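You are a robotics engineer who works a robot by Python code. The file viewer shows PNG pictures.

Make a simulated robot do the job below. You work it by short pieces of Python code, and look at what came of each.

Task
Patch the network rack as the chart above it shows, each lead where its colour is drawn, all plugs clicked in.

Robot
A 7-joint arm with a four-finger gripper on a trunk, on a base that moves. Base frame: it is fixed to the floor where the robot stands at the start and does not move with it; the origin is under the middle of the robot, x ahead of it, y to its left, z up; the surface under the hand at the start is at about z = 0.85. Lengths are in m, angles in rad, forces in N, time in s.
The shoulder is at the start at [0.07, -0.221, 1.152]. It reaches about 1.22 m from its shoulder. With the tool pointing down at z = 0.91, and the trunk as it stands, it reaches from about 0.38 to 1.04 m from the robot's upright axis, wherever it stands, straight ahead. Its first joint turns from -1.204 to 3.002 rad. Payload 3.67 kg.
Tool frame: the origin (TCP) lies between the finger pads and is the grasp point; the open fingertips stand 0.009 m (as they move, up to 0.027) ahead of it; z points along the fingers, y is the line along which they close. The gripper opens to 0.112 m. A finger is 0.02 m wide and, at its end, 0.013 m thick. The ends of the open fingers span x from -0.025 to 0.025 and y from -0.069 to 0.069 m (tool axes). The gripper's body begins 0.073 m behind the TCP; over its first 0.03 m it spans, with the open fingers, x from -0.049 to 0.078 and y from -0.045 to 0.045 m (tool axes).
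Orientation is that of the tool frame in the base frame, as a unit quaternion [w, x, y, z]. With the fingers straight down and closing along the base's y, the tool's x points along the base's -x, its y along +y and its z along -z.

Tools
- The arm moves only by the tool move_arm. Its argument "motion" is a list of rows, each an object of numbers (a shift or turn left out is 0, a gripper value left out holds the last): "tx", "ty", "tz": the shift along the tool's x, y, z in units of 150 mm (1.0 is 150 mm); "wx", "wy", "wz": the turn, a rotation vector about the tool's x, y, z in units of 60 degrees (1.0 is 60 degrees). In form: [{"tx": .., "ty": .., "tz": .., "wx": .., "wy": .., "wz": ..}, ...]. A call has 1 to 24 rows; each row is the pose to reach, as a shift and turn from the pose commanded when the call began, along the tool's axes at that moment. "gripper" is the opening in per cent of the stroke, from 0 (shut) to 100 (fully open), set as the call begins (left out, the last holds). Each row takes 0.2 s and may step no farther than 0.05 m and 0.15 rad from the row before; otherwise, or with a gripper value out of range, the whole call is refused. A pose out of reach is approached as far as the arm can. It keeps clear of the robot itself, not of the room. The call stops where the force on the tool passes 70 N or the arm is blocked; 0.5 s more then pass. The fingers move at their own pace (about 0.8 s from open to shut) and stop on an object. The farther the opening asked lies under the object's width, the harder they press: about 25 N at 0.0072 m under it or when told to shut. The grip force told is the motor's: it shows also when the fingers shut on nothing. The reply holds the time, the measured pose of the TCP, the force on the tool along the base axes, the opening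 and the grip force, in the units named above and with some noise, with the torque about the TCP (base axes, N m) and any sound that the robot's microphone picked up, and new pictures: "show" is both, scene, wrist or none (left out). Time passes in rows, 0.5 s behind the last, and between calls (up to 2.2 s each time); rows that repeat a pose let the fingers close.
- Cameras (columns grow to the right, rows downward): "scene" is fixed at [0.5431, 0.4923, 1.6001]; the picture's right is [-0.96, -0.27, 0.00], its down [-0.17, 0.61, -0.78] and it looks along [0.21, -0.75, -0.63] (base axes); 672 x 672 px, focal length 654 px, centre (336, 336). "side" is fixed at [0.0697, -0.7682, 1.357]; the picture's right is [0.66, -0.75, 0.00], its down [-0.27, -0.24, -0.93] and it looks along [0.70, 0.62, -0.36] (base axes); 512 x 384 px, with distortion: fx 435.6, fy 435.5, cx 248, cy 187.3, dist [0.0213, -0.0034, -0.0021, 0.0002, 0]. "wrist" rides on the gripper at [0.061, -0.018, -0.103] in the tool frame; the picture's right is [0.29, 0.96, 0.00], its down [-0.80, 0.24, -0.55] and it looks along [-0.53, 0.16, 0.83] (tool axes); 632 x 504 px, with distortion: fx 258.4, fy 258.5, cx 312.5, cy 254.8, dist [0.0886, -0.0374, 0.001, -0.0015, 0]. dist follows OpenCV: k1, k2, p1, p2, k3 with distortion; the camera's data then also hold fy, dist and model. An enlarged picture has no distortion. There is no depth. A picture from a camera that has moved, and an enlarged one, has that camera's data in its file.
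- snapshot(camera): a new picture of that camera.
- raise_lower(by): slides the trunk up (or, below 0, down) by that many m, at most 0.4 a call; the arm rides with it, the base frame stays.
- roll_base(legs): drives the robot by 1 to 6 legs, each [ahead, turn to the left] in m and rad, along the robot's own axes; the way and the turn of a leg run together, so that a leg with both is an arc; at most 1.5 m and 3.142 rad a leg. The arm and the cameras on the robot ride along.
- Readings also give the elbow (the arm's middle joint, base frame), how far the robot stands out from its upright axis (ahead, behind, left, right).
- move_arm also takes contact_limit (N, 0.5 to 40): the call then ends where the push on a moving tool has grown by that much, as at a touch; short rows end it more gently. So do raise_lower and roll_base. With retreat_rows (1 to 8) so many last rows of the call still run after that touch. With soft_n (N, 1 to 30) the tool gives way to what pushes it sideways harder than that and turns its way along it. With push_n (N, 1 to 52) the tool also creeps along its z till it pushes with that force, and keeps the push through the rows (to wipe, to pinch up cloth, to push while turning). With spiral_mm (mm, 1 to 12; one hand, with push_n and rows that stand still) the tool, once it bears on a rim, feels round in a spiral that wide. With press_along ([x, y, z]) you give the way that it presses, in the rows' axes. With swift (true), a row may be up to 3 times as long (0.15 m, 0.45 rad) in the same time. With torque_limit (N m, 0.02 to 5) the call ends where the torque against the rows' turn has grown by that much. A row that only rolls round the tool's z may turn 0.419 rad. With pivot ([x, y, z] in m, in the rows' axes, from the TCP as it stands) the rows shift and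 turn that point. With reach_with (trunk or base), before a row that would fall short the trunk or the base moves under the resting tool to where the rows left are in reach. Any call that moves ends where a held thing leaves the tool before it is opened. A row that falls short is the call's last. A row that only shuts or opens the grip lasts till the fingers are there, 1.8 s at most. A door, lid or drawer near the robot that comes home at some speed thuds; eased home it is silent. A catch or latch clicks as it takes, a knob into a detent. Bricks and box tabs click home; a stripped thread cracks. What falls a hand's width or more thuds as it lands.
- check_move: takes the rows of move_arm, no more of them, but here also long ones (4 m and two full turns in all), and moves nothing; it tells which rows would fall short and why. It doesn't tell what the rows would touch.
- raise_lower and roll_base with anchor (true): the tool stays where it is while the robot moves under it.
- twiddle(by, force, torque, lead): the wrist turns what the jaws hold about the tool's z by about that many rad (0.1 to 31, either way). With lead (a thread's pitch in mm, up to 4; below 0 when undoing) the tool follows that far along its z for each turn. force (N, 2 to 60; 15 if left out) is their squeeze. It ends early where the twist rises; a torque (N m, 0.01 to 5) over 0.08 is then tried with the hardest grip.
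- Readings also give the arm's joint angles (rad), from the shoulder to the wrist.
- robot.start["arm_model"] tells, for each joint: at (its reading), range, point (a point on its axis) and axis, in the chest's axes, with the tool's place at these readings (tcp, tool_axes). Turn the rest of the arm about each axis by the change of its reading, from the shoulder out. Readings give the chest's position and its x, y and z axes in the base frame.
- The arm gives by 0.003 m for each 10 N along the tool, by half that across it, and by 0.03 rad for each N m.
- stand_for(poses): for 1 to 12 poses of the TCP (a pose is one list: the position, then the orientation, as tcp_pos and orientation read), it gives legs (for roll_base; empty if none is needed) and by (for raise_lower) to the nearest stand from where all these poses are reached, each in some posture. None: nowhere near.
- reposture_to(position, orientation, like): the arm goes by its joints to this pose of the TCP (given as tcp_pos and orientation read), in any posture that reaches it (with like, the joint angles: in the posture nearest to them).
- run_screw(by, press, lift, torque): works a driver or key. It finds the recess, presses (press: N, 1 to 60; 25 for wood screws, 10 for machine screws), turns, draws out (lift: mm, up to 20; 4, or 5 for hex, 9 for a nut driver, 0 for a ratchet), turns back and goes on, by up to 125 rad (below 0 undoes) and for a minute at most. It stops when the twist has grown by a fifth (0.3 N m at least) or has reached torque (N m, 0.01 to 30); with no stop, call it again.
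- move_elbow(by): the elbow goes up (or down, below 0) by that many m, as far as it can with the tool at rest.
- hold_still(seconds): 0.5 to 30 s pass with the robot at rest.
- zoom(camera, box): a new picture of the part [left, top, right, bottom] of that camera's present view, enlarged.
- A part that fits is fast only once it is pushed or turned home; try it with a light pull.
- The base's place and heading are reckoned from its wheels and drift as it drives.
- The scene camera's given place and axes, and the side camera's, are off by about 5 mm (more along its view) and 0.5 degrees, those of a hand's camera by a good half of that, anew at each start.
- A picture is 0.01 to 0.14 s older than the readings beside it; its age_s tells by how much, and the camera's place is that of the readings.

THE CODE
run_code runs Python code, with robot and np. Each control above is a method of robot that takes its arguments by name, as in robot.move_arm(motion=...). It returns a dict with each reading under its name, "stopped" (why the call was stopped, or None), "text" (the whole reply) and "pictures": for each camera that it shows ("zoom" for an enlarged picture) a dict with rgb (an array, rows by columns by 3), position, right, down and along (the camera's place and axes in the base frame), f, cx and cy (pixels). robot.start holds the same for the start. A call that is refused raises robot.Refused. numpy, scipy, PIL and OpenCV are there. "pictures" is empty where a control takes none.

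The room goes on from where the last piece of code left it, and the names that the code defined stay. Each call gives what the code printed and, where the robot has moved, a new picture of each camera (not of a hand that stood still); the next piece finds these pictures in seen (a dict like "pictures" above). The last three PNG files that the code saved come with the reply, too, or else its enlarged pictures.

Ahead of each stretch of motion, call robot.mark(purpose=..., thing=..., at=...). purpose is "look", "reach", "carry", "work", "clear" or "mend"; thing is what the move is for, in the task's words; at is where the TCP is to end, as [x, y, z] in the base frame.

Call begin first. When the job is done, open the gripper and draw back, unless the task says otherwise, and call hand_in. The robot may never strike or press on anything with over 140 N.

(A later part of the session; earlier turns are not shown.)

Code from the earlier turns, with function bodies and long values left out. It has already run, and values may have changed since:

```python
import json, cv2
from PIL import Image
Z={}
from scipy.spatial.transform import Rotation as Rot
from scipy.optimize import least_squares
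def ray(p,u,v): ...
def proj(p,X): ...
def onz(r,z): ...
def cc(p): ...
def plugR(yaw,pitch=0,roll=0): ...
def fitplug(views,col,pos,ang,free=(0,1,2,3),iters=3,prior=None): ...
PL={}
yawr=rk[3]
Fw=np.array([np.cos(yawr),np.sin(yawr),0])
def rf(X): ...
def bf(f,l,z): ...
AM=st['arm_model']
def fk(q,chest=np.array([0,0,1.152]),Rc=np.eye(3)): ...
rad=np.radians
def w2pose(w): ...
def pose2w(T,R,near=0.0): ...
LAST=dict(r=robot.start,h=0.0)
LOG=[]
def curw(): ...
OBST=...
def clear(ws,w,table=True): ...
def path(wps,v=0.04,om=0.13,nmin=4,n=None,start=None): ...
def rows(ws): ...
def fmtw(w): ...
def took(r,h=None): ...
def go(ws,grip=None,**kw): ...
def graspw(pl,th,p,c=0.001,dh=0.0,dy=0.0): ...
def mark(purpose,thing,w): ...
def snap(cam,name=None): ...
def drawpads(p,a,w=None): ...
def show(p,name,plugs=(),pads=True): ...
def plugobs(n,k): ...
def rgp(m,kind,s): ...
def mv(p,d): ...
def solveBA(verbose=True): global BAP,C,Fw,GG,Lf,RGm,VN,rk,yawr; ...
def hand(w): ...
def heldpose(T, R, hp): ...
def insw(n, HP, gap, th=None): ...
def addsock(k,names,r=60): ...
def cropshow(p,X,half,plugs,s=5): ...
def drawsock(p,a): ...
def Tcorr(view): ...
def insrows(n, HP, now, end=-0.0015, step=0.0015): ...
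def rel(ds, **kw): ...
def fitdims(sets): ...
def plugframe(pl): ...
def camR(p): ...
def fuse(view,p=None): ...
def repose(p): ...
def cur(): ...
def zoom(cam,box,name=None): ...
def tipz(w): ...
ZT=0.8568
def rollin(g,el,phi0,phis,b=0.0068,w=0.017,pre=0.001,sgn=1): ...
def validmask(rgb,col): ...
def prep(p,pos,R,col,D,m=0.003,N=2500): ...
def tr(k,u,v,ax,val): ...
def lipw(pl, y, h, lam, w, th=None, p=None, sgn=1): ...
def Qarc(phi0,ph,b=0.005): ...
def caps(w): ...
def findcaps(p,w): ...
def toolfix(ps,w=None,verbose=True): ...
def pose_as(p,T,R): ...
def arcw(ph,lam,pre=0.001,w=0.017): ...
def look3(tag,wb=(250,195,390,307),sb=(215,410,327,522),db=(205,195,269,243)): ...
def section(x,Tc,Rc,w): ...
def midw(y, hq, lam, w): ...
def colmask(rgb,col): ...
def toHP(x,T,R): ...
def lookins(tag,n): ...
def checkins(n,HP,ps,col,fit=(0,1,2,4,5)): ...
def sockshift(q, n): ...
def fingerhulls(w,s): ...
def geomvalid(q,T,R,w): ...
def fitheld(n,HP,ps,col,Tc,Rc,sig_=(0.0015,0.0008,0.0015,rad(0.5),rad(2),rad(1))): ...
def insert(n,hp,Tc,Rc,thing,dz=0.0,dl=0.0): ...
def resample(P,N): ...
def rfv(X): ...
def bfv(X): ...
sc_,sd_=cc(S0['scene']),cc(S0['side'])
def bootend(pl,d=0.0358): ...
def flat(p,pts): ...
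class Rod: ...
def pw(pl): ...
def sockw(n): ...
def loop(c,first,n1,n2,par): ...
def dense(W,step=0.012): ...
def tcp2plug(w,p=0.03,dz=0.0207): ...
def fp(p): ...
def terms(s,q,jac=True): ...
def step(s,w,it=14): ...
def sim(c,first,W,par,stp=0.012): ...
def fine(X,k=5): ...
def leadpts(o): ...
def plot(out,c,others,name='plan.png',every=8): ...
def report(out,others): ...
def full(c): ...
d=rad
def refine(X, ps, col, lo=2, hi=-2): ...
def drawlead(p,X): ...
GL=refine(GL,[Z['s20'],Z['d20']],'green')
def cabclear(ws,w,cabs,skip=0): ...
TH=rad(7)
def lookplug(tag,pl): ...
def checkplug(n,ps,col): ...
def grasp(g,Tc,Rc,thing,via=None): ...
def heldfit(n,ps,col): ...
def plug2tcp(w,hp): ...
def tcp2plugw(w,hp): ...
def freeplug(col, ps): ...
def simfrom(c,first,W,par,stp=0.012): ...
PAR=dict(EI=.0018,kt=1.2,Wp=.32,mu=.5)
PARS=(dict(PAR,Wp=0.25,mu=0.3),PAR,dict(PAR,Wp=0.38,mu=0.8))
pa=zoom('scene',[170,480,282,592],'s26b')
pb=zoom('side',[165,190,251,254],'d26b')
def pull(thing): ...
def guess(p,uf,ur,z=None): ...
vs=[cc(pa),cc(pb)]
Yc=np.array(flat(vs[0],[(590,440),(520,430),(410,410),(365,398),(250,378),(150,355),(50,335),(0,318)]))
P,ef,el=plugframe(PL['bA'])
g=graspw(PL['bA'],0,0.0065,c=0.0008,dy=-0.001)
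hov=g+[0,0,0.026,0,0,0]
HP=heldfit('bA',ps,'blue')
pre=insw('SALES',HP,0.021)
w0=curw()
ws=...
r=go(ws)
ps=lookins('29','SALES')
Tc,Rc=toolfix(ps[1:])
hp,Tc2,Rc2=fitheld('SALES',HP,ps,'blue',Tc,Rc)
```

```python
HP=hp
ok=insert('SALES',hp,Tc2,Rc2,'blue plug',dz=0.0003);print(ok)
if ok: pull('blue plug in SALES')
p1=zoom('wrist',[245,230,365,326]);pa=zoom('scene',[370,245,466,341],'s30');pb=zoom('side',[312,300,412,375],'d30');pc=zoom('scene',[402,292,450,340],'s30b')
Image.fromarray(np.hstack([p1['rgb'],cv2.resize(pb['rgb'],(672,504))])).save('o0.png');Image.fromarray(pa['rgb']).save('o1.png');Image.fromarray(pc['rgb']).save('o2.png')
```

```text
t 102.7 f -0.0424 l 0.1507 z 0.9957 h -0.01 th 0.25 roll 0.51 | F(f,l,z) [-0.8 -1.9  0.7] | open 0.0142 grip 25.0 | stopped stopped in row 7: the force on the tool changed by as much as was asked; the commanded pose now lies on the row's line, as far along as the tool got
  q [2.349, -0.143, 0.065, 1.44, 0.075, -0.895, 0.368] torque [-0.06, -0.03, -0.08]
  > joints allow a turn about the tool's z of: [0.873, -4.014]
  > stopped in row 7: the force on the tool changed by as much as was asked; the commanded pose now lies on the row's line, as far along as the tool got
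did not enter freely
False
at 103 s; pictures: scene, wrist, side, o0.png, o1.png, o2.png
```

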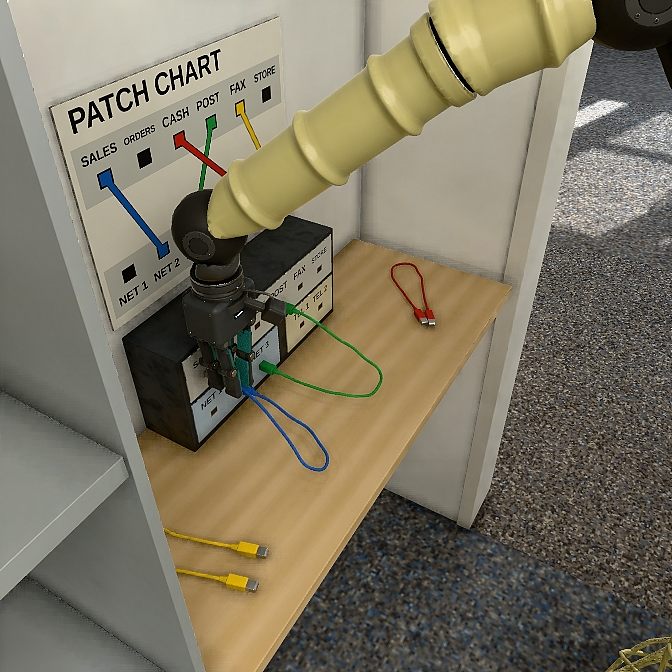

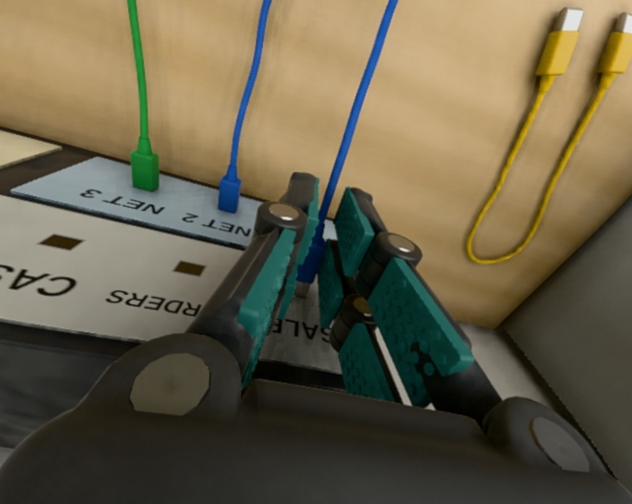

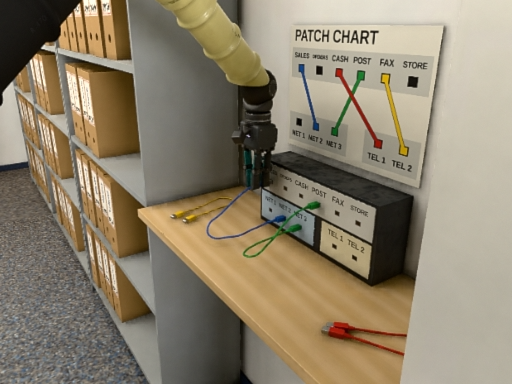

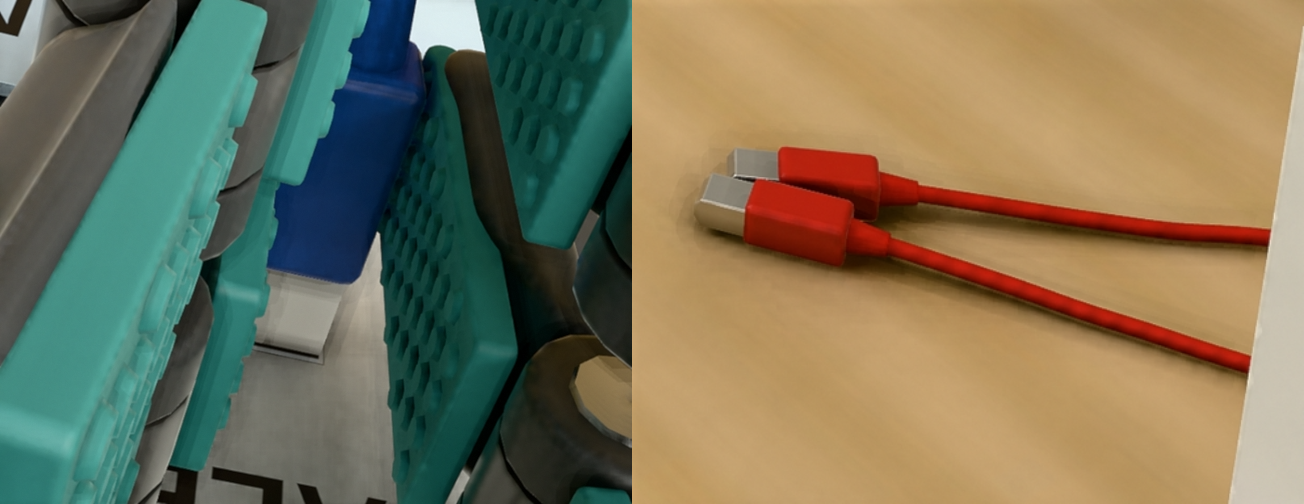

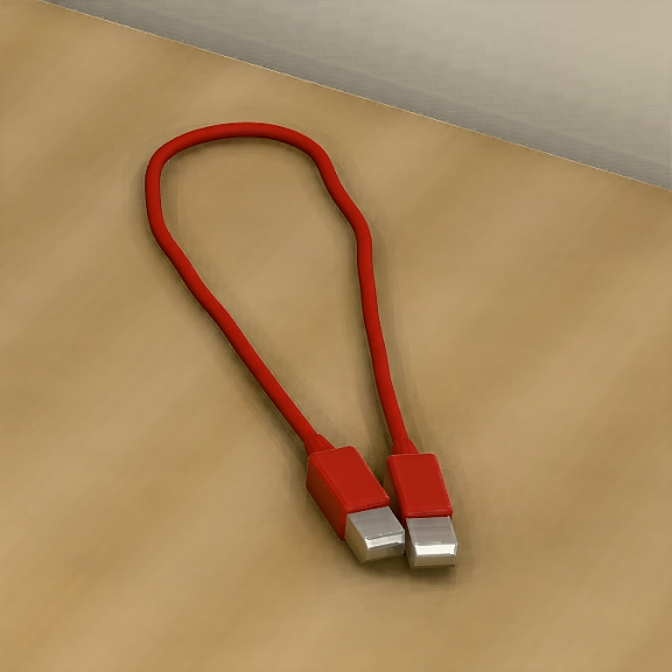

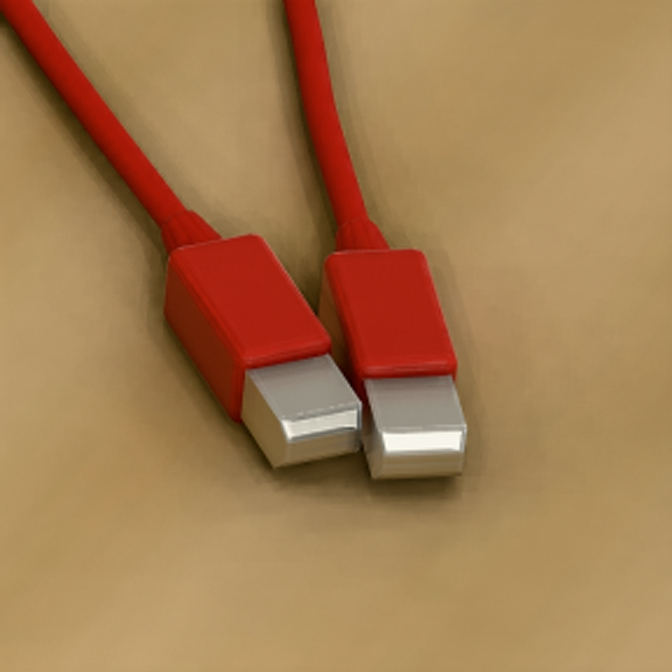

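```python
ps=lookins('31','SALES')
Tc,Rc=toolfix(ps[1:])
hp,Tc2,Rc2=fitheld('SALES',HP,ps,'blue',Tc,Rc)
p=zoom('wrist',[280,270,330,310]);Image.fromarray(p['rgb']).save('o1.png')
```

```text
toolfix 4 caps; shift (f,l,z) mm [-1.09 -0.54  0.69] rot [-0.  -0.3  0.3] res [-0.6  0.3  0.2 -0.5 -0.1 -0.3  0.   0.7]
wrist socket shift mm [-0.35 -0.25] score 14.1; scene socket shift mm [-0.1  0.3] score 14.8; side socket shift mm [0.08 0.08] score 13.5; 
HP [-0.0315  0.0001  0.0215] [-0.1646  0.2376 -0.4991] | nose tip from socket mm [1.  1.2 0.2] angles [-0.1 -0.  -0. ]
at 103 s; pictures: o0.png, o1.png
```

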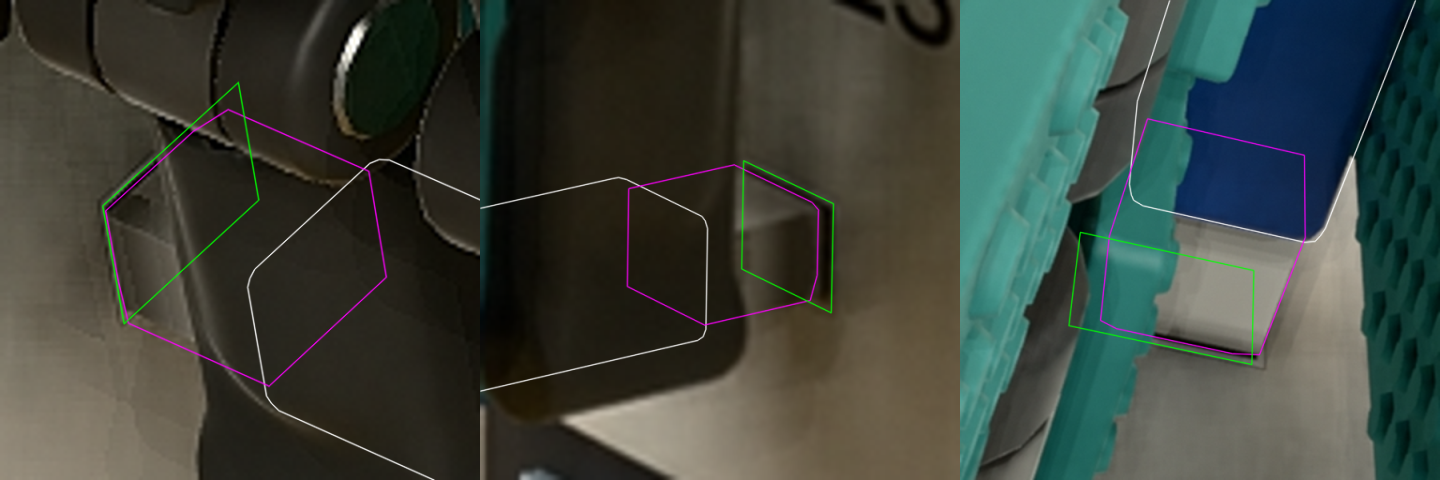

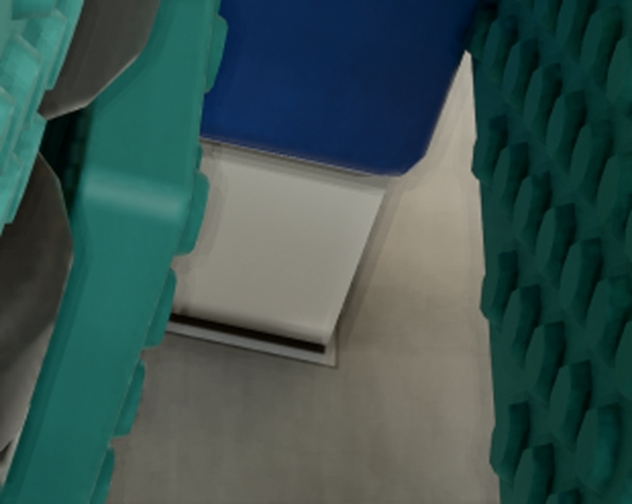

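```python
mark('work','blue plug into SALES',insw('SALES',HP,0))
r=rel([(0.0003,-0.0009,0.0001)]+[(dd,-0.0009,0.0001) for dd in (0.002,0.004,0.006,0.008,0.010,0.012,0.0137,0.0152,0.0165)],contact_limit=22)
if 'snap' in r['text']: pull('blue plug in SALES')
p1=zoom('wrist',[245,230,365,326])
```

```text
t 105.0 f -0.0321 l 0.1505 z 0.9972 h 0.10 th -0.41 roll 0.46 | F(f,l,z) [-13.9  -2.6  -0.5] | open 0.0142 grip 24.0 | stopped None
  q [2.325, -0.134, 0.061, 1.393, 0.073, -0.93, 0.363] torque [0.06, 0.33, -0.02]
  > joints allow a turn about the tool's z of: [1.047, -4.014]
  > heard: snap
t 105.9 f -0.0320 l 0.1504 z 0.9970 h 0.14 th 0.13 roll 0.57 | F(f,l,z) [ 0.4 -1.9 -0.2] | open 0.0142 grip 24.4 | stopped None
  q [2.332, -0.136, 0.061, 1.405, 0.072, -0.915, 0.363] torque [-0.02, 0.01, -0.06]
  > joints allow a turn about the tool's z of: [1.047, -4.014]
pull 0.4 N, hand moved 0.1 mm
at 106 s; pictures: scene, wrist, side, 237_zoom.png
```

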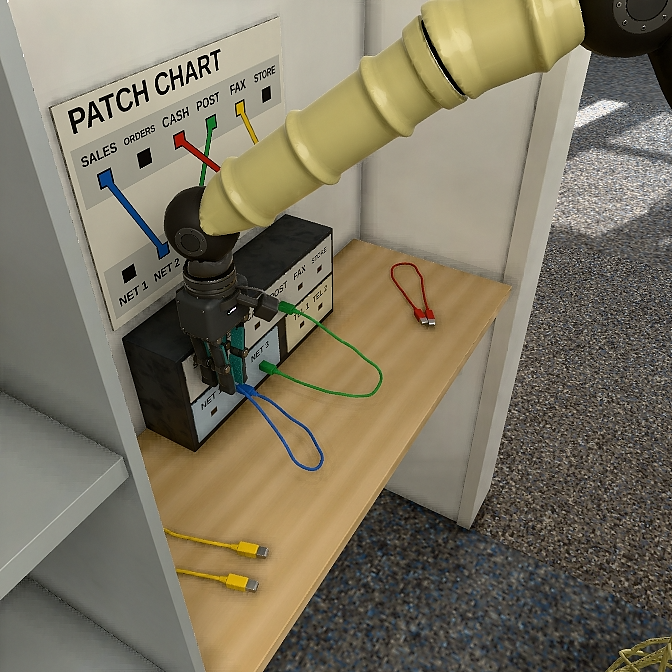

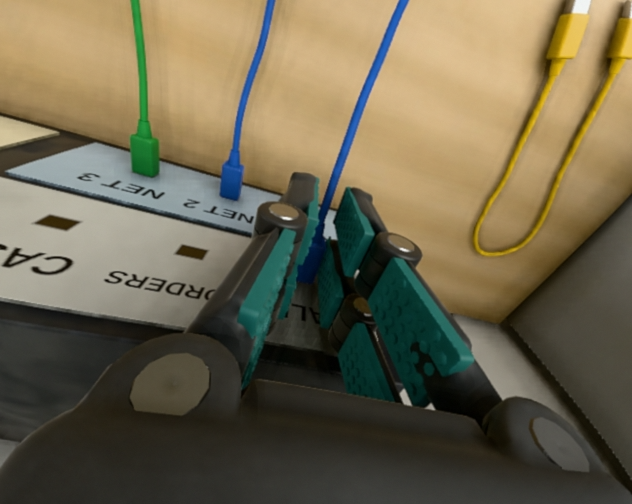

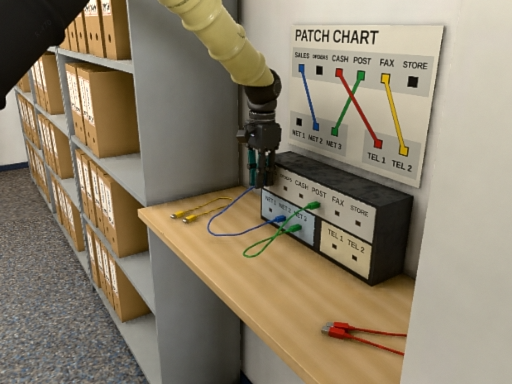

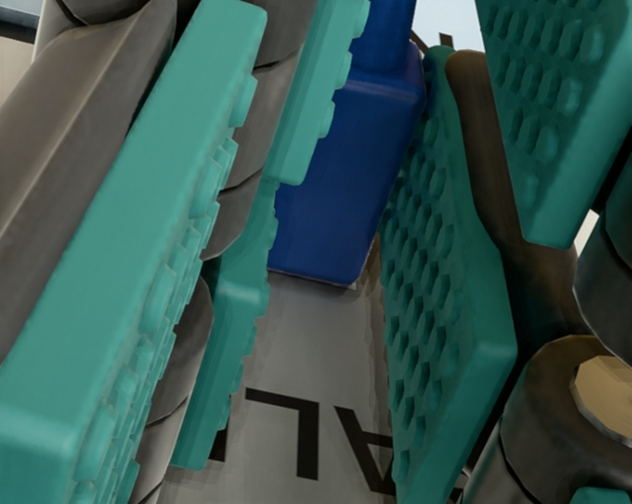

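```python
f0=curw()[0]
r=rel([(-0.001,0,0),(-0.0019,0,0)]);print('hand moved',(curw()[0]-f0)*1e3)
vs=[cc(Z['s30b']),cc(Z['d30'])]
def lsq_plug(obs,x0):
    def f(y):
        pos=np.r_[y[:2],ZT];R=plugR(y[2])
        return np.concatenate([proj(q,pos+R@np.array(m))[0]-uv for q,m,uv in obs])
    s=least_squares(f,x0);return np.r_[s.x[:2],ZT,s.x[2],0,0],np.abs(s.fun).max()
NL,NR=(0.0113,0.00575,0.0044),(0.0113,-0.00575,0.0044);RL,RR=(-0.0256,0.0063,0.0057),(-0.0256,-0.0063,0.0057)
PL['rB'],e=lsq_plug([(vs[0],NR,(381,429)),(vs[0],NL,(466,425)),(vs[0],RR,(327,252)),(vs[0],RL,(423,250))],[0.63,-0.46,1.9]);print('rB',pw(PL['rB']),np.degrees(pw(PL['rB'])[3]),e)
PL['rA'],e=lsq_plug([(vs[0],NR,(281,421)),(vs[0],NL,(361,402)),(vs[0],RR,(171,249)),(vs[0],RL,(261,234))],[0.64,-0.46,2.2]);print('rA',pw(PL['rA']),np.degrees(pw(PL['rA'])[3]),e)
RA=np.array(flat(cc(Z['s30']),[(310,437),(270,385),(230,328),(190,275),(160,232),(153,190),(165,152),(210,132),(260,129),(305,143),(335,190),(362,232),(368,290),(378,355),(398,430)]))
P,ef,el=plugframe(PL['rB']);print(np.round(np.stack([(RA-P)@ef,(RA-P)@el],1)*1e3))
Pa,efa,ela=plugframe(PL['rA']);print('rA inner side',[np.round([(X-P)@ef*1e3,(X-P)@el*1e3],1) for X in (Pa+ela*.007,Pa+ela*.007-efa*.026)])
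BL=loop('b','B','NET2','SALES',PAR).nodes()
a=zoom('scene',[200,340,360,500]);b=zoom('side',[190,170,310,260]);BL=refine(BL,[a,b],'blue');print(BL[np.argmin(BL[:,0])])
oth=dict(g=GL,b=BL)
for A in ([[-0.16,-0.235,0.875,d(115)],[-0.12,-0.16,0.90,d(70)],[-0.07,-0.11,0.90,d(20)],[-0.03,-0.09,0.8955,0],sockw('TEL1')],
          [[-0.16,-0.24,0.885,d(112)],[-0.11,-0.19,0.96,d(55)],[-0.06,-0.14,0.96,d(10)],[-0.035,-0.095,0.90,0],sockw('TEL1')]):
    for par in PARS:
        r_,out=sim('r','B',A,par);report(out,oth)
        if par is PAR: plot(out,'r',oth,name='plan%d.png'%(A[1][2]>0.92),every=4)
```

```text
t 106.5 f -0.0317 l 0.1499 z 0.9965 h 0.11 th 0.38 roll 0.58 | F(f,l,z) [ 6.3 -1.6  0.2] | open 0.0142 grip 25.2 | stopped None
  q [2.335, -0.138, 0.061, 1.412, 0.072, -0.906, 0.365] torque [-0.08, -0.16, -0.08]
  > joints allow a turn about the tool's z of: [1.047, -4.014]
hand moved 0.41905658487752934
rB [-0.1704 -0.2584  0.8568  2.1704] 124.35494156459258 3.0568553381007177
rA [-0.1557 -0.2532  0.8568  2.3926] 137.08357434337327 2.7789495648146953
[[ -46.  -23.]
 [ -71.  -30.]
 [ -98.  -38.]
 [-124.  -45.]
 [-146.  -51.]
 [-167.  -50.]
 [-187.  -44.]
 [-197.  -29.]
 [-197.  -14.]
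 [-189.   -2.]
 [-164.    3.]
 [-142.    7.]
 [-113.    4.]
 [ -82.    1.]
 [ -48.    1.]]
rA inner side [array([-5.6, -8.3]), array([-30.9, -14. ])]
[-0.1835  0.1575  0.8841]
end f -0.014 l -0.153 z 0.857 h -10 pitch -0 roll 1 | g 0.053@32 | b 0.172@32 | min f of plug -0.127, max z 0.857, n 33
end f -0.039 l -0.165 z 0.857 h -22 pitch -0 roll 1 | g 0.043@32 | b 0.150@32 | min f of plug -0.126, max z 0.857, n 33
end f -0.068 l -0.203 z 0.857 h -34 pitch -0 roll 1 | g 0.044@32 | b 0.154@32 | min f of plug -0.125, max z 0.857, n 33
end f -0.033 l -0.187 z 0.857 h -25 pitch -0 roll 1 | g 0.052@37 | b 0.168@37 | min f of plug -0.124, max z 0.859, n 38
end f -0.065 l -0.203 z 0.857 h -38 pitch -0 roll 1 | g 0.044@37 | b 0.152@37 | min f of plug -0.124, max z 0.859, n 38
end f -0.107 l -0.217 z 0.857 h -52 pitch -0 roll 1 | g 0.038@30 | b 0.140@37 | min f of plug -0.124, max z 0.859, n 38
at 107 s; pictures: scene, wrist, side, plan0.png, plan1.png
```

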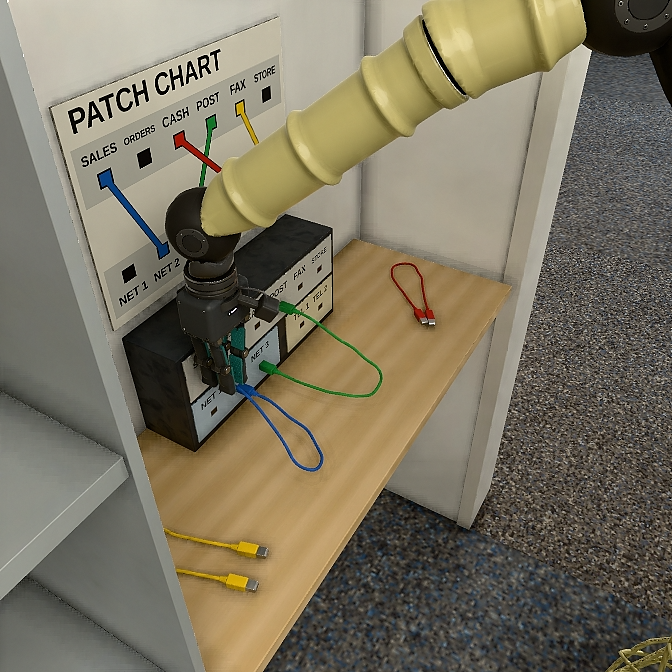

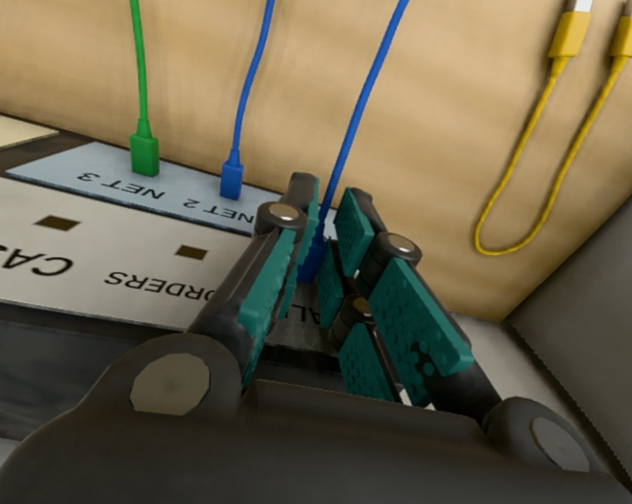

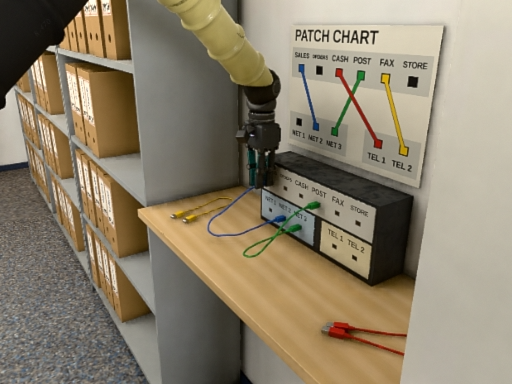

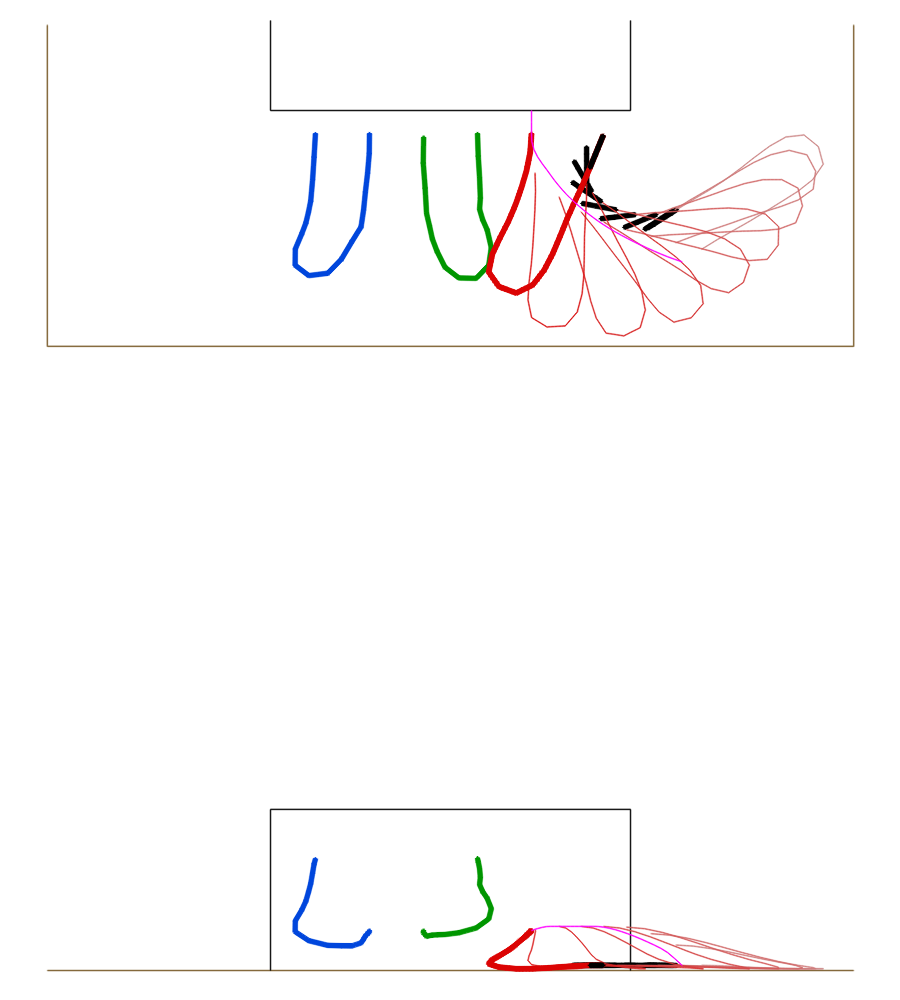

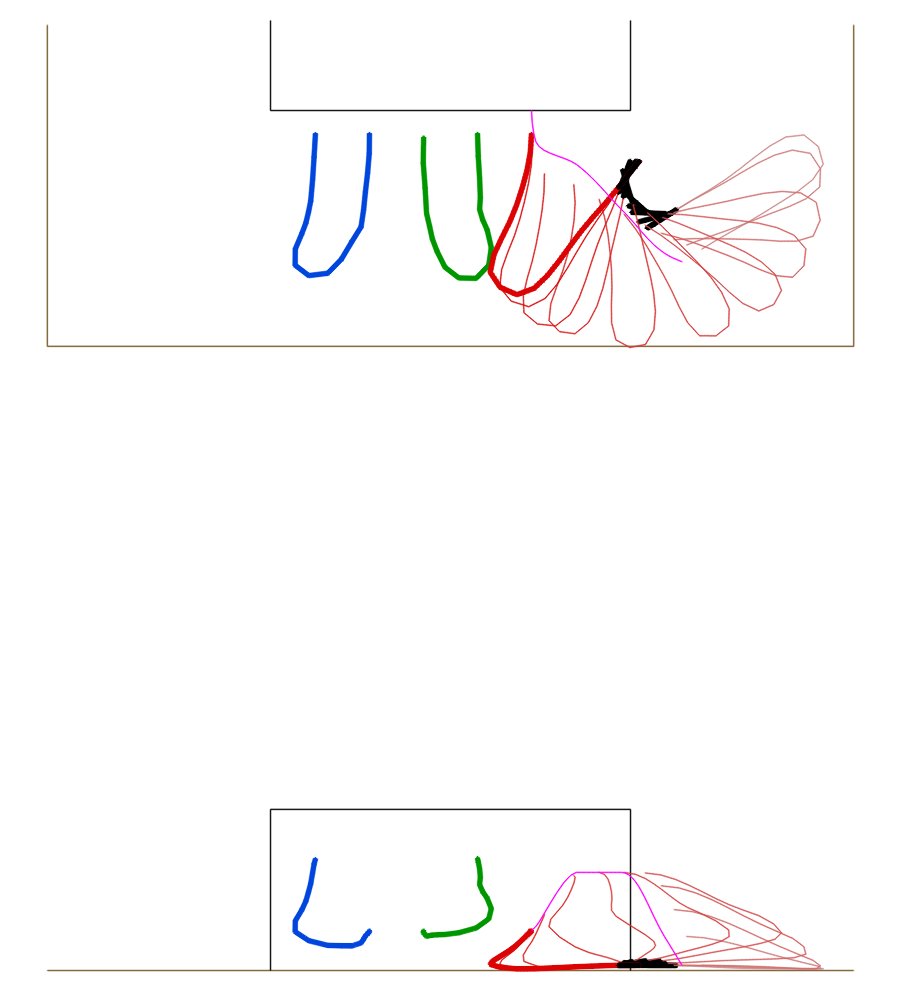

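```python
QL=np.array([AM['at']]+[r['joint angles'] for r in LOG if 'joint angles' in r])
keep=[0]
for i in range(1,len(QL)):
    if np.abs(QL[i]-QL[keep[-1]]).max()>0.05: keep.append(i)
QK=QL[keep];print(np.round(QK,2))
def jac(q):
    T,R,pts=fk(q);J=np.zeros((6,7));Rr=np.eye(3)
    for i in range(7):
        a=np.array(AM['axis'][i]);a=a/np.linalg.norm(a);aw=Rr@a;J[:3,i]=np.cross(aw,T-pts[i]);J[3:,i]=aw
        Rr=Rr@Rot.from_rotvec(a*(q[i]-AM['at'][i])).as_matrix()
    return T,R,pts,J
def nullv(q):
    n=np.linalg.svd(jac(q)[3])[2][-1];return n*np.sign(n[1])
N_=np.array([nullv(q) for q in QK])
# stationarity: sum_i n_i w_i (q_i-q0_i)=0 ; try equal weights first
A_=N_;b_=(N_*QK).sum(1);q0,*_=np.linalg.lstsq(np.r_[A_,0.02*np.eye(7)],np.r_[b_,0.02*np.array(AM['at'])],rcond=None)
print('q0',q0,'res',np.round(b_-A_@q0,2));print('against start posture',np.round((N_*(QK-AM['at'])).sum(1),2))
print('step along null',np.round([(nullv((a+b)/2)@(b-a)) for a,b in zip(QK[:-1],QK[1:])],3))
```

```text
[[ 2.91  0.07 -0.2   1.87 -0.03 -1.03 -0.19]
 [ 2.15 -0.22  0.11  1.19  0.04 -0.95 -0.1 ]
 [ 2.09 -0.22  0.1   1.18  0.03 -0.89 -0.1 ]
 [ 2.43 -0.02 -0.12  1.63  0.12 -0.81  0.11]
 [ 2.4  -0.01 -0.12  1.58  0.12 -0.84  0.11]
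 [ 2.31  0.04  0.27  1.69 -0.26 -0.58 -0.64]
 [ 2.37 -0.15  0.15  1.78 -0.27 -0.34 -0.49]
 [ 2.25  0.06  0.26  1.64 -0.27 -0.59 -0.66]
 [ 2.35 -0.16  0.13  1.78 -0.29 -0.29 -0.48]
 [ 2.26  0.05  0.24  1.64 -0.26 -0.57 -0.6 ]
 [ 2.36 -0.08 -0.05  1.72  0.17 -0.52  0.15]
 [ 2.34 -0.05 -0.05  1.66  0.17 -0.55  0.15]
 [ 2.46 -0.22 -0.25  2.05  0.46 -0.48  1.11]
 [ 2.69 -0.2   0.09  1.41  0.08 -1.15  0.41]
 [ 2.34 -0.13  0.02  1.65  0.06 -0.58  0.34]
 [ 2.31 -0.11  0.02  1.58  0.05 -0.63  0.32]
 [ 2.25 -0.14  0.34  1.51 -0.25 -0.77 -0.3 ]
 [ 2.37 -0.15  0.07  1.47  0.08 -0.89  0.37]
 [ 2.33 -0.13  0.06  1.39  0.07 -0.93  0.36]]
q0 [-0.3871  1.7811 -1.2435  1.8743  0.0869  1.677  -0.2139] res [ 0.03 -0.01  0.02 -0.08 -0.06 -0.08 -0.02 -0.02  0.02 -0.02 -0.11 -0.11  0.11 -0.05  0.09  0.11  0.1   0.02  0.06]
against start posture [ 0.    0.08  0.08  0.04  0.04  0.05 -0.01  0.07 -0.    0.07  0.07  0.07  0.4   0.24  0.25  0.25  0.28  0.25  0.24]
step along null [ 0.01   0.003  0.015  0.     0.008  0.001  0.008  0.006  0.002  0.003  0.001  0.278 -0.054  0.002 -0.    -0.002 -0.01   0.001]
at 107 s; pictures: none, as the robot has not moved
```

```python
for uv in [(459,524),(471,529),(487,497)]: print('partition foot',rf(onz(ray(sc_,*uv),0.0)))
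for uv in [(409,340),(440,120)]:
    o,dd=ray(sd_,*uv);print('side view of its edge',[rf(o+dd*t) for t in (0.3,0.4,0.5)])
def predict(ws,q=None):
    q=np.array(LAST['r']['joint angles'] if q is None else q,float);out=[]
    for w in ws:
        T1,R1=w2pose(w)
        for it in range(6):
            T,R,pts,J=jac(q);e=np.r_[T1-T,Rot.from_matrix(R1@R.T).as_rotvec()];q=q+np.linalg.pinv(J)@e*(0.5 if it<2 else 1)
        out.append(q.copy())
    return np.array(out)
def armclear(Q):
    out={}
    for i,q in enumerate(Q):
        pts=fk(q)[2];X=rfv(np.r_[np.linspace(pts[2],pts[3],6),np.linspace(pts[3],pts[4],4),np.linspace(pts[4],pts[5],10)]);rr=np.r_[np.full(8,.085),np.linspace(.075,.05,12)]
        for on in('left','right'):
            b=np.array(OBST[on]);qq=np.maximum(b[:,0]-X,X-b[:,1]);dd=(np.linalg.norm(np.maximum(qq,0),axis=1)-rr).min()
            if dd<out.get(on,(9,))[0]: out[on]=(round(float(dd),3),i)
    return out
CAB=dict(g=GL,b=BL,y=full('y'))
P,ef,el=plugframe(PL['rB'])
gR=graspw(PL['rB'],TH,0.0135,c=0.0)
WS=0.050
# right finger between the two legs, 25 mm behind the plug bodies
sw0=gR+np.r_[-ef*0.036+el*(WS/2-0.0075),0,0,0];hov=sw0+[0,0,0.026,0,0,0];w0=curw()
ws=np.r_[[w0],path([w0+[-0.004,0,0.018,0,0,0],[-0.07,0.12,1.04,rad(10),rad(1),0],[-0.13,-0.1,1.04,rad(65),rad(5),0],hov+[-0.005,0.015,0.05,rad(-8),0,0],hov],v=0.04,om=0.135)]
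Q=predict(ws);print(len(ws),np.round(Q[-1],2),armclear(Q),rf(fk(Q[-1])[2][3]))
print(clear(ws[2:],WS),cabclear(ws,WS,CAB,skip=3),clear([sw0],WS));print(robot.check_move(motion=rows(ws))['text'])
```

```text
partition foot [-0.2402 -0.4773  0.    ]
partition foot [-0.2757 -0.4791  0.    ]
partition foot [-0.2756 -0.606   0.    ]
side view of its edge [array([-0.4254, -0.5732,  1.1755]), array([-0.3584, -0.5305,  1.1148]), array([-0.2913, -0.4878,  1.0541])]
side view of its edge [array([-0.3795, -0.541 ,  1.3004]), array([-0.2971, -0.4875,  1.2814]), array([-0.2148, -0.4341,  1.2624])]
22 [ 2.61  0.91  0.    1.82 -0.9  -0.92 -1.74] {'left': (0.25, 0), 'right': (-0.066, 19)} [-0.4779 -0.5208  1.4091]
{'rack': (0.0126, 'fingers', 0), 'back': (0.0736, 'wrist', 0), 'left': (0.2409, 'wrist', 0), 'right': (0.023, 'cam', 19), 'table': (0.026, 'fingers', 19)} {'g': (0.047, 'fingers', 8), 'b': (0.037, 'fingers', 3), 'y': (0.202, 'fingers', 3)} {'rack': (0.1421, 'wrist', 0), 'back': (0.1375, 'cam', 0), 'left': (0.7337, 'fingers', 0), 'right': (0.023, 'cam', 0), 'table': (-0.0, 'fingers', 0)}
every row is in reach
at 107 s; pictures: scene, wrist, side
```

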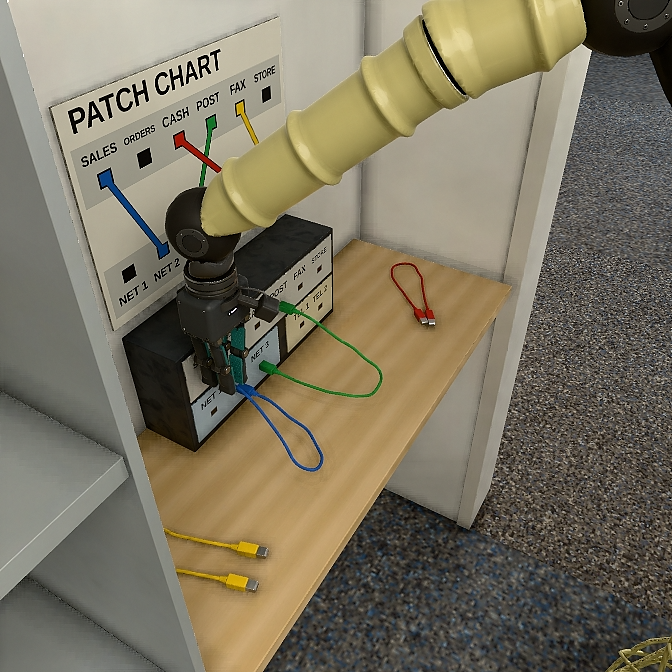

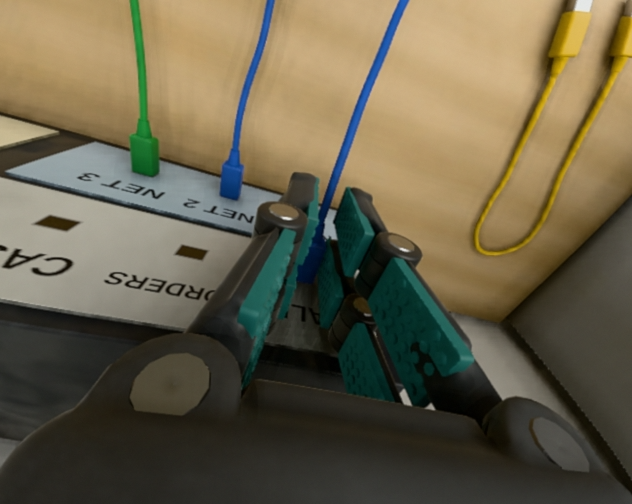

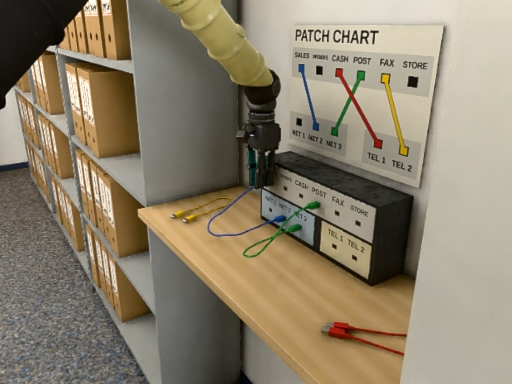

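```python
OBST['right']=((-.28,.3),(-.62,-.45),(0,2))
def ikswivel(w,q2,q):
    q=np.array(q,float);T1,R1=w2pose(w)
    for it in range(60):
        T,R,pts,J=jac(q);e=np.r_[T1-T,Rot.from_matrix(R1@R.T).as_rotvec(),q2-q[1]]
        dq=np.linalg.solve(np.r_[J,[np.eye(7)[1]]],e);q=q+dq*min(1,0.2/np.abs(dq).max())
    return q
for q2 in (0.0,0.15,0.3,0.45):
    q=ikswivel(hov,q2,Q[-1]);print(q2,np.round(q,2),rf(fk(q)[2][3]),armclear([q]))
up=np.array([-0.085,0.125,1.05,rad(8),rad(1),0])
wsA=np.r_[[w0],path([w0+[-0.004,0,0.018,0,0,0],up],v=0.03)]
qa=predict(wsA)[-1];hov2=sw0+[0,0,0.045,0,0,0];qb=ikswivel(hov2,0.25,Q[-1])
QQ=np.linspace(qa,qb,15);WW=[];h=up[3]
for q in QQ:
    w=pose2w(*fk(q)[:2],near=h);h=w[3];WW.append(w);print(fmtw(w))
print(clear(WW,WS),cabclear(WW,WS,CAB),armclear(QQ))
```

```text
0.0 [ 2.24  0.   -0.74  1.82  0.86 -0.89 -3.11] [-0.3564 -0.0869  1.453 ] {'left': (0.457, 0), 'right': (0.045, 0)}
0.15 [ 2.36  0.15 -0.58  1.82  0.58 -0.76 -2.9 ] [-0.3773 -0.1684  1.4918] {'left': (0.541, 0), 'right': (0.045, 0)}
0.3 [ 2.44  0.3  -0.46  1.82  0.25 -0.68 -2.65] [-0.3987 -0.2483  1.5081] {'left': (0.623, 0), 'right': (0.045, 0)}
0.45 [ 2.51  0.45 -0.34  1.82 -0.09 -0.67 -2.37] [-0.4199 -0.3249  1.5059] {'left': (0.687, 0), 'right': (0.039, 0)}
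f -0.0850 l 0.1250 z 1.0500 h 8.00 th 1.00 roll 0.00
f -0.0776 l 0.0915 z 1.0435 h 16.50 th 0.66 roll 0.40
f -0.0719 l 0.0578 z 1.0365 h 24.96 th 0.48 roll 0.88
f -0.0679 l 0.0239 z 1.0290 h 33.40 th 0.50 roll 1.41
f -0.0656 l -0.0100 z 1.0211 h 41.80 th 0.70 roll 1.93
f -0.0652 l -0.0439 z 1.0128 h 50.18 th 1.07 roll 2.40
f -0.0665 l -0.0777 z 1.0041 h 58.54 th 1.60 roll 2.76
f -0.0696 l -0.1112 z 0.9950 h 66.88 th 2.25 roll 2.99
f -0.0745 l -0.1445 z 0.9856 h 75.19 th 2.99 roll 3.06
f -0.0812 l -0.1773 z 0.9759 h 83.47 th 3.77 roll 2.95
f -0.0897 l -0.2097 z 0.9660 h 91.72 th 4.56 roll 2.67
f -0.1000 l -0.2414 z 0.9559 h 99.93 th 5.30 roll 2.21
f -0.1120 l -0.2725 z 0.9457 h 108.11 th 5.97 roll 1.60
f -0.1257 l -0.3028 z 0.9354 h 116.25 th 6.55 roll 0.85
f -0.1411 l -0.3322 z 0.9251 h 124.35 th 7.00 roll 0.00
{'rack': (0.0122, 'fingers', 5), 'back': (0.0921, 'wrist', 6), 'left': (0.2639, 'wrist', 0), 'right': (0.026, 'cam', 14), 'table': (0.045, 'fingers', 14)} {'g': (0.013, 'fingers', 5), 'b': (0.051, 'fingers', 1), 'y': (0.213, 'fingers', 0)} {'left': (0.274, 0), 'right': (0.045, 14)}
at 107 s; pictures: none, as the robot has not moved
```

```python
import inspect,time
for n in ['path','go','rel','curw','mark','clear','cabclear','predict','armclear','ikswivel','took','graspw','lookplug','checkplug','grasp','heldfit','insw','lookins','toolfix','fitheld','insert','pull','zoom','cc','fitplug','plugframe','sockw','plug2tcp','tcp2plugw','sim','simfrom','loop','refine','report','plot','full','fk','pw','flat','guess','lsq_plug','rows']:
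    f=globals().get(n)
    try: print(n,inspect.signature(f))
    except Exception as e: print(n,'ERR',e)
print(fmtw(curw()))
for k in ['up','sw0','gR','hov2','qb']:
    print(k,np.round(globals().get(k),4))
print(np.round(wsA,4))
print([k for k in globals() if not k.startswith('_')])
```

```text
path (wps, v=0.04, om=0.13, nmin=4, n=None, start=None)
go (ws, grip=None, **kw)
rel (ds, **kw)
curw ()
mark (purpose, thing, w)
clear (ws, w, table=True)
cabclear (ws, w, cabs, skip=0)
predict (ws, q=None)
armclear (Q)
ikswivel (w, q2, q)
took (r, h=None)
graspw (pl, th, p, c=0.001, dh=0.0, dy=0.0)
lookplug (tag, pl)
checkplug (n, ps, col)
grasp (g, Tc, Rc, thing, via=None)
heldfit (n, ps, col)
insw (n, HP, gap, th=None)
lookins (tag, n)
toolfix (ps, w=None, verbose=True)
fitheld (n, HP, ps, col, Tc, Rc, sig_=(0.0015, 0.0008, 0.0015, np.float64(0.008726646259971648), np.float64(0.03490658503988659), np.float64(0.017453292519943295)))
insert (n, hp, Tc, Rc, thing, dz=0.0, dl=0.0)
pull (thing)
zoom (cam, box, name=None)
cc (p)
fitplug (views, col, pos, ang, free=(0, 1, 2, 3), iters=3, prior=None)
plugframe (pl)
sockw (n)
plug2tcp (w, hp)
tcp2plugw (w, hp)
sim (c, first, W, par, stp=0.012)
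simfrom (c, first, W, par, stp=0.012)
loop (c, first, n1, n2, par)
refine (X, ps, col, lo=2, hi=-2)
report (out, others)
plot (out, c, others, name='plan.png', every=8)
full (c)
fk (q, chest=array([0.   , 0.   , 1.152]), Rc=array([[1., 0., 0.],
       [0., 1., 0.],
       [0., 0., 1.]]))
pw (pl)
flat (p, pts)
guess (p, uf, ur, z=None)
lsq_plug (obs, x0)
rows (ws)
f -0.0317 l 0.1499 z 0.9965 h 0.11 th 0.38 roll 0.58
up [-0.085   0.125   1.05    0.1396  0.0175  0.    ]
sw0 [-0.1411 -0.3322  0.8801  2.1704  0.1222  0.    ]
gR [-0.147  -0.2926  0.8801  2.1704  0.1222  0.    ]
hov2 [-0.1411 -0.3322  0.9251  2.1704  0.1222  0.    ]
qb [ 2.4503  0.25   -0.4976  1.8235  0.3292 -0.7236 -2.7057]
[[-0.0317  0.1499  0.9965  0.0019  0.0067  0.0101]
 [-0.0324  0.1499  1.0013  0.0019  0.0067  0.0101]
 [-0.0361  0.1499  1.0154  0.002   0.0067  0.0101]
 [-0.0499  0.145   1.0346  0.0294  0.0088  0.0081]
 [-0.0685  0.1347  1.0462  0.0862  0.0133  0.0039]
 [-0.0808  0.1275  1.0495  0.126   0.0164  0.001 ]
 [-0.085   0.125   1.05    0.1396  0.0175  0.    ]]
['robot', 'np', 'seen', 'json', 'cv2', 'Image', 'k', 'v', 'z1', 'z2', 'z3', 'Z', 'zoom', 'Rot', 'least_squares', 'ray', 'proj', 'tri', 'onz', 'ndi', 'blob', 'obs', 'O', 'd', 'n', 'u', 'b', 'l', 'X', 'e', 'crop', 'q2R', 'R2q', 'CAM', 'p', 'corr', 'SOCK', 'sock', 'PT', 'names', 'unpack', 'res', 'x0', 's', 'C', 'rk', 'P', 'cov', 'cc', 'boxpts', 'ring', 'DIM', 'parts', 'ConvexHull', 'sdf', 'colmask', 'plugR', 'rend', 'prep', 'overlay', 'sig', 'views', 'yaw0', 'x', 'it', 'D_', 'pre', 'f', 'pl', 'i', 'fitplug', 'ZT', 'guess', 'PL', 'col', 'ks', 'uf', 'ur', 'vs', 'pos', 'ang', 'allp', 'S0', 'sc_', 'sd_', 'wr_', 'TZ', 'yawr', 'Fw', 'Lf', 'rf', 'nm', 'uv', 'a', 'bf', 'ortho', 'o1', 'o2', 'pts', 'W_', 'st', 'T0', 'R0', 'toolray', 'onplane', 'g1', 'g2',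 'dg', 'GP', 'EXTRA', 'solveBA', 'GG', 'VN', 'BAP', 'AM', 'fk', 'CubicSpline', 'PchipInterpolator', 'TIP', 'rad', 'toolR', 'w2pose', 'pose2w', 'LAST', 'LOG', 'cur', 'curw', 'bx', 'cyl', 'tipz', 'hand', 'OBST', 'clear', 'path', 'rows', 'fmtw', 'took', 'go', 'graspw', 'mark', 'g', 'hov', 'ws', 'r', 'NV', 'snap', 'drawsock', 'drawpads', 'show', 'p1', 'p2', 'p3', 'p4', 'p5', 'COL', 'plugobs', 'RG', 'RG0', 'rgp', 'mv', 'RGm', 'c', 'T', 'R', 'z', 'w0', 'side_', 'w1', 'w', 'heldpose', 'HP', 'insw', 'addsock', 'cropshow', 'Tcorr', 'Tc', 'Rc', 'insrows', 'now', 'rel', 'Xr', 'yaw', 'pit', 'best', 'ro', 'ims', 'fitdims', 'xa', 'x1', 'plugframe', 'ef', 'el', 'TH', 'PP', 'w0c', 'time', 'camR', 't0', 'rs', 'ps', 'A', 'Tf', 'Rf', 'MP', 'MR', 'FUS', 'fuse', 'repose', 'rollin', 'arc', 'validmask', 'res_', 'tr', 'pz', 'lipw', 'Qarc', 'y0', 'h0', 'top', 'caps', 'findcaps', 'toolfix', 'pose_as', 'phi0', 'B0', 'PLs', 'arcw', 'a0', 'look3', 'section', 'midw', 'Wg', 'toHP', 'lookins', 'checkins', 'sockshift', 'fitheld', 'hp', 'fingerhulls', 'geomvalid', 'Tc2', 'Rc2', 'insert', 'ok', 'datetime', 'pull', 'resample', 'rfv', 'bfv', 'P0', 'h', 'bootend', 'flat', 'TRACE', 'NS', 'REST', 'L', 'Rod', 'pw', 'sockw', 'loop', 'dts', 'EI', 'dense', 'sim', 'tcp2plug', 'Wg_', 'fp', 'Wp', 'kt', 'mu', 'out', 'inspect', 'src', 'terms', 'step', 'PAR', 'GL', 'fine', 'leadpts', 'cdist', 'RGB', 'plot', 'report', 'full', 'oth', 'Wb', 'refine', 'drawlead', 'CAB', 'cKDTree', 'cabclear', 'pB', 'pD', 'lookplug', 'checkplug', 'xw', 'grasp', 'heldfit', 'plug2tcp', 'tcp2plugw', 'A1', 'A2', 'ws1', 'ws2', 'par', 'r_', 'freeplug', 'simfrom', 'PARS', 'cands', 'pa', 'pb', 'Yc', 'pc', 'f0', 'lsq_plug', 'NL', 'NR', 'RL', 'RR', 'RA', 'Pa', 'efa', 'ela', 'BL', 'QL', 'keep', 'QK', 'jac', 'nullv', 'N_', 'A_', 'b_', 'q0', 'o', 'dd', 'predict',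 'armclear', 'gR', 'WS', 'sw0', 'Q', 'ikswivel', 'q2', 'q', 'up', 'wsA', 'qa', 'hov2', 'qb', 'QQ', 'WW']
at 107 s; pictures: none, as the robot has not moved
```

```python
s0=robot.snapshot(camera='scene')['pictures']['scene']
s1=robot.snapshot(camera='side')['pictures']['side']
Image.fromarray(s0['rgb']).save('a.png'); Image.fromarray(s1['rgb']).save('b.png')
for n in ['rA','rB','yA','yB']:
    X,ef,el=plugframe(PL[n])[:3] if len(plugframe(PL[n]))>=3 else (None,None,None)
    print(n,np.round(pw(PL[n]),4))
print(plugframe(PL['rB']))
Xm=bf(-0.15,-0.28,ZT)
uv=proj(cc(s0),Xm) if True else None
print(uv)
```

```text
rA [-0.1557 -0.2532  0.8568  2.3926]
rB [-0.1704 -0.2584  0.8568  2.1704]
yA [-0.1768  0.2896  0.8568 -2.8277]
yB [-0.1925  0.333   0.8568 -2.8496]
(array([-0.1704, -0.2584,  0.8568]), array([-0.5643,  0.8256,  0.    ]), array([-0.8256, -0.5643,  0.    ]))
Traceback (most recent call last):
  File "code90", line 9, in <module>
    uv=proj(cc(s0),Xm) if True else None
            ~~^^^^
  File "code10", line 2, in cc
    def cc(p): return corr(p,C[p['cam']])
                               ~^^^^^^^
KeyError: 'cam'
at 107 s; pictures: a.png, b.png
```

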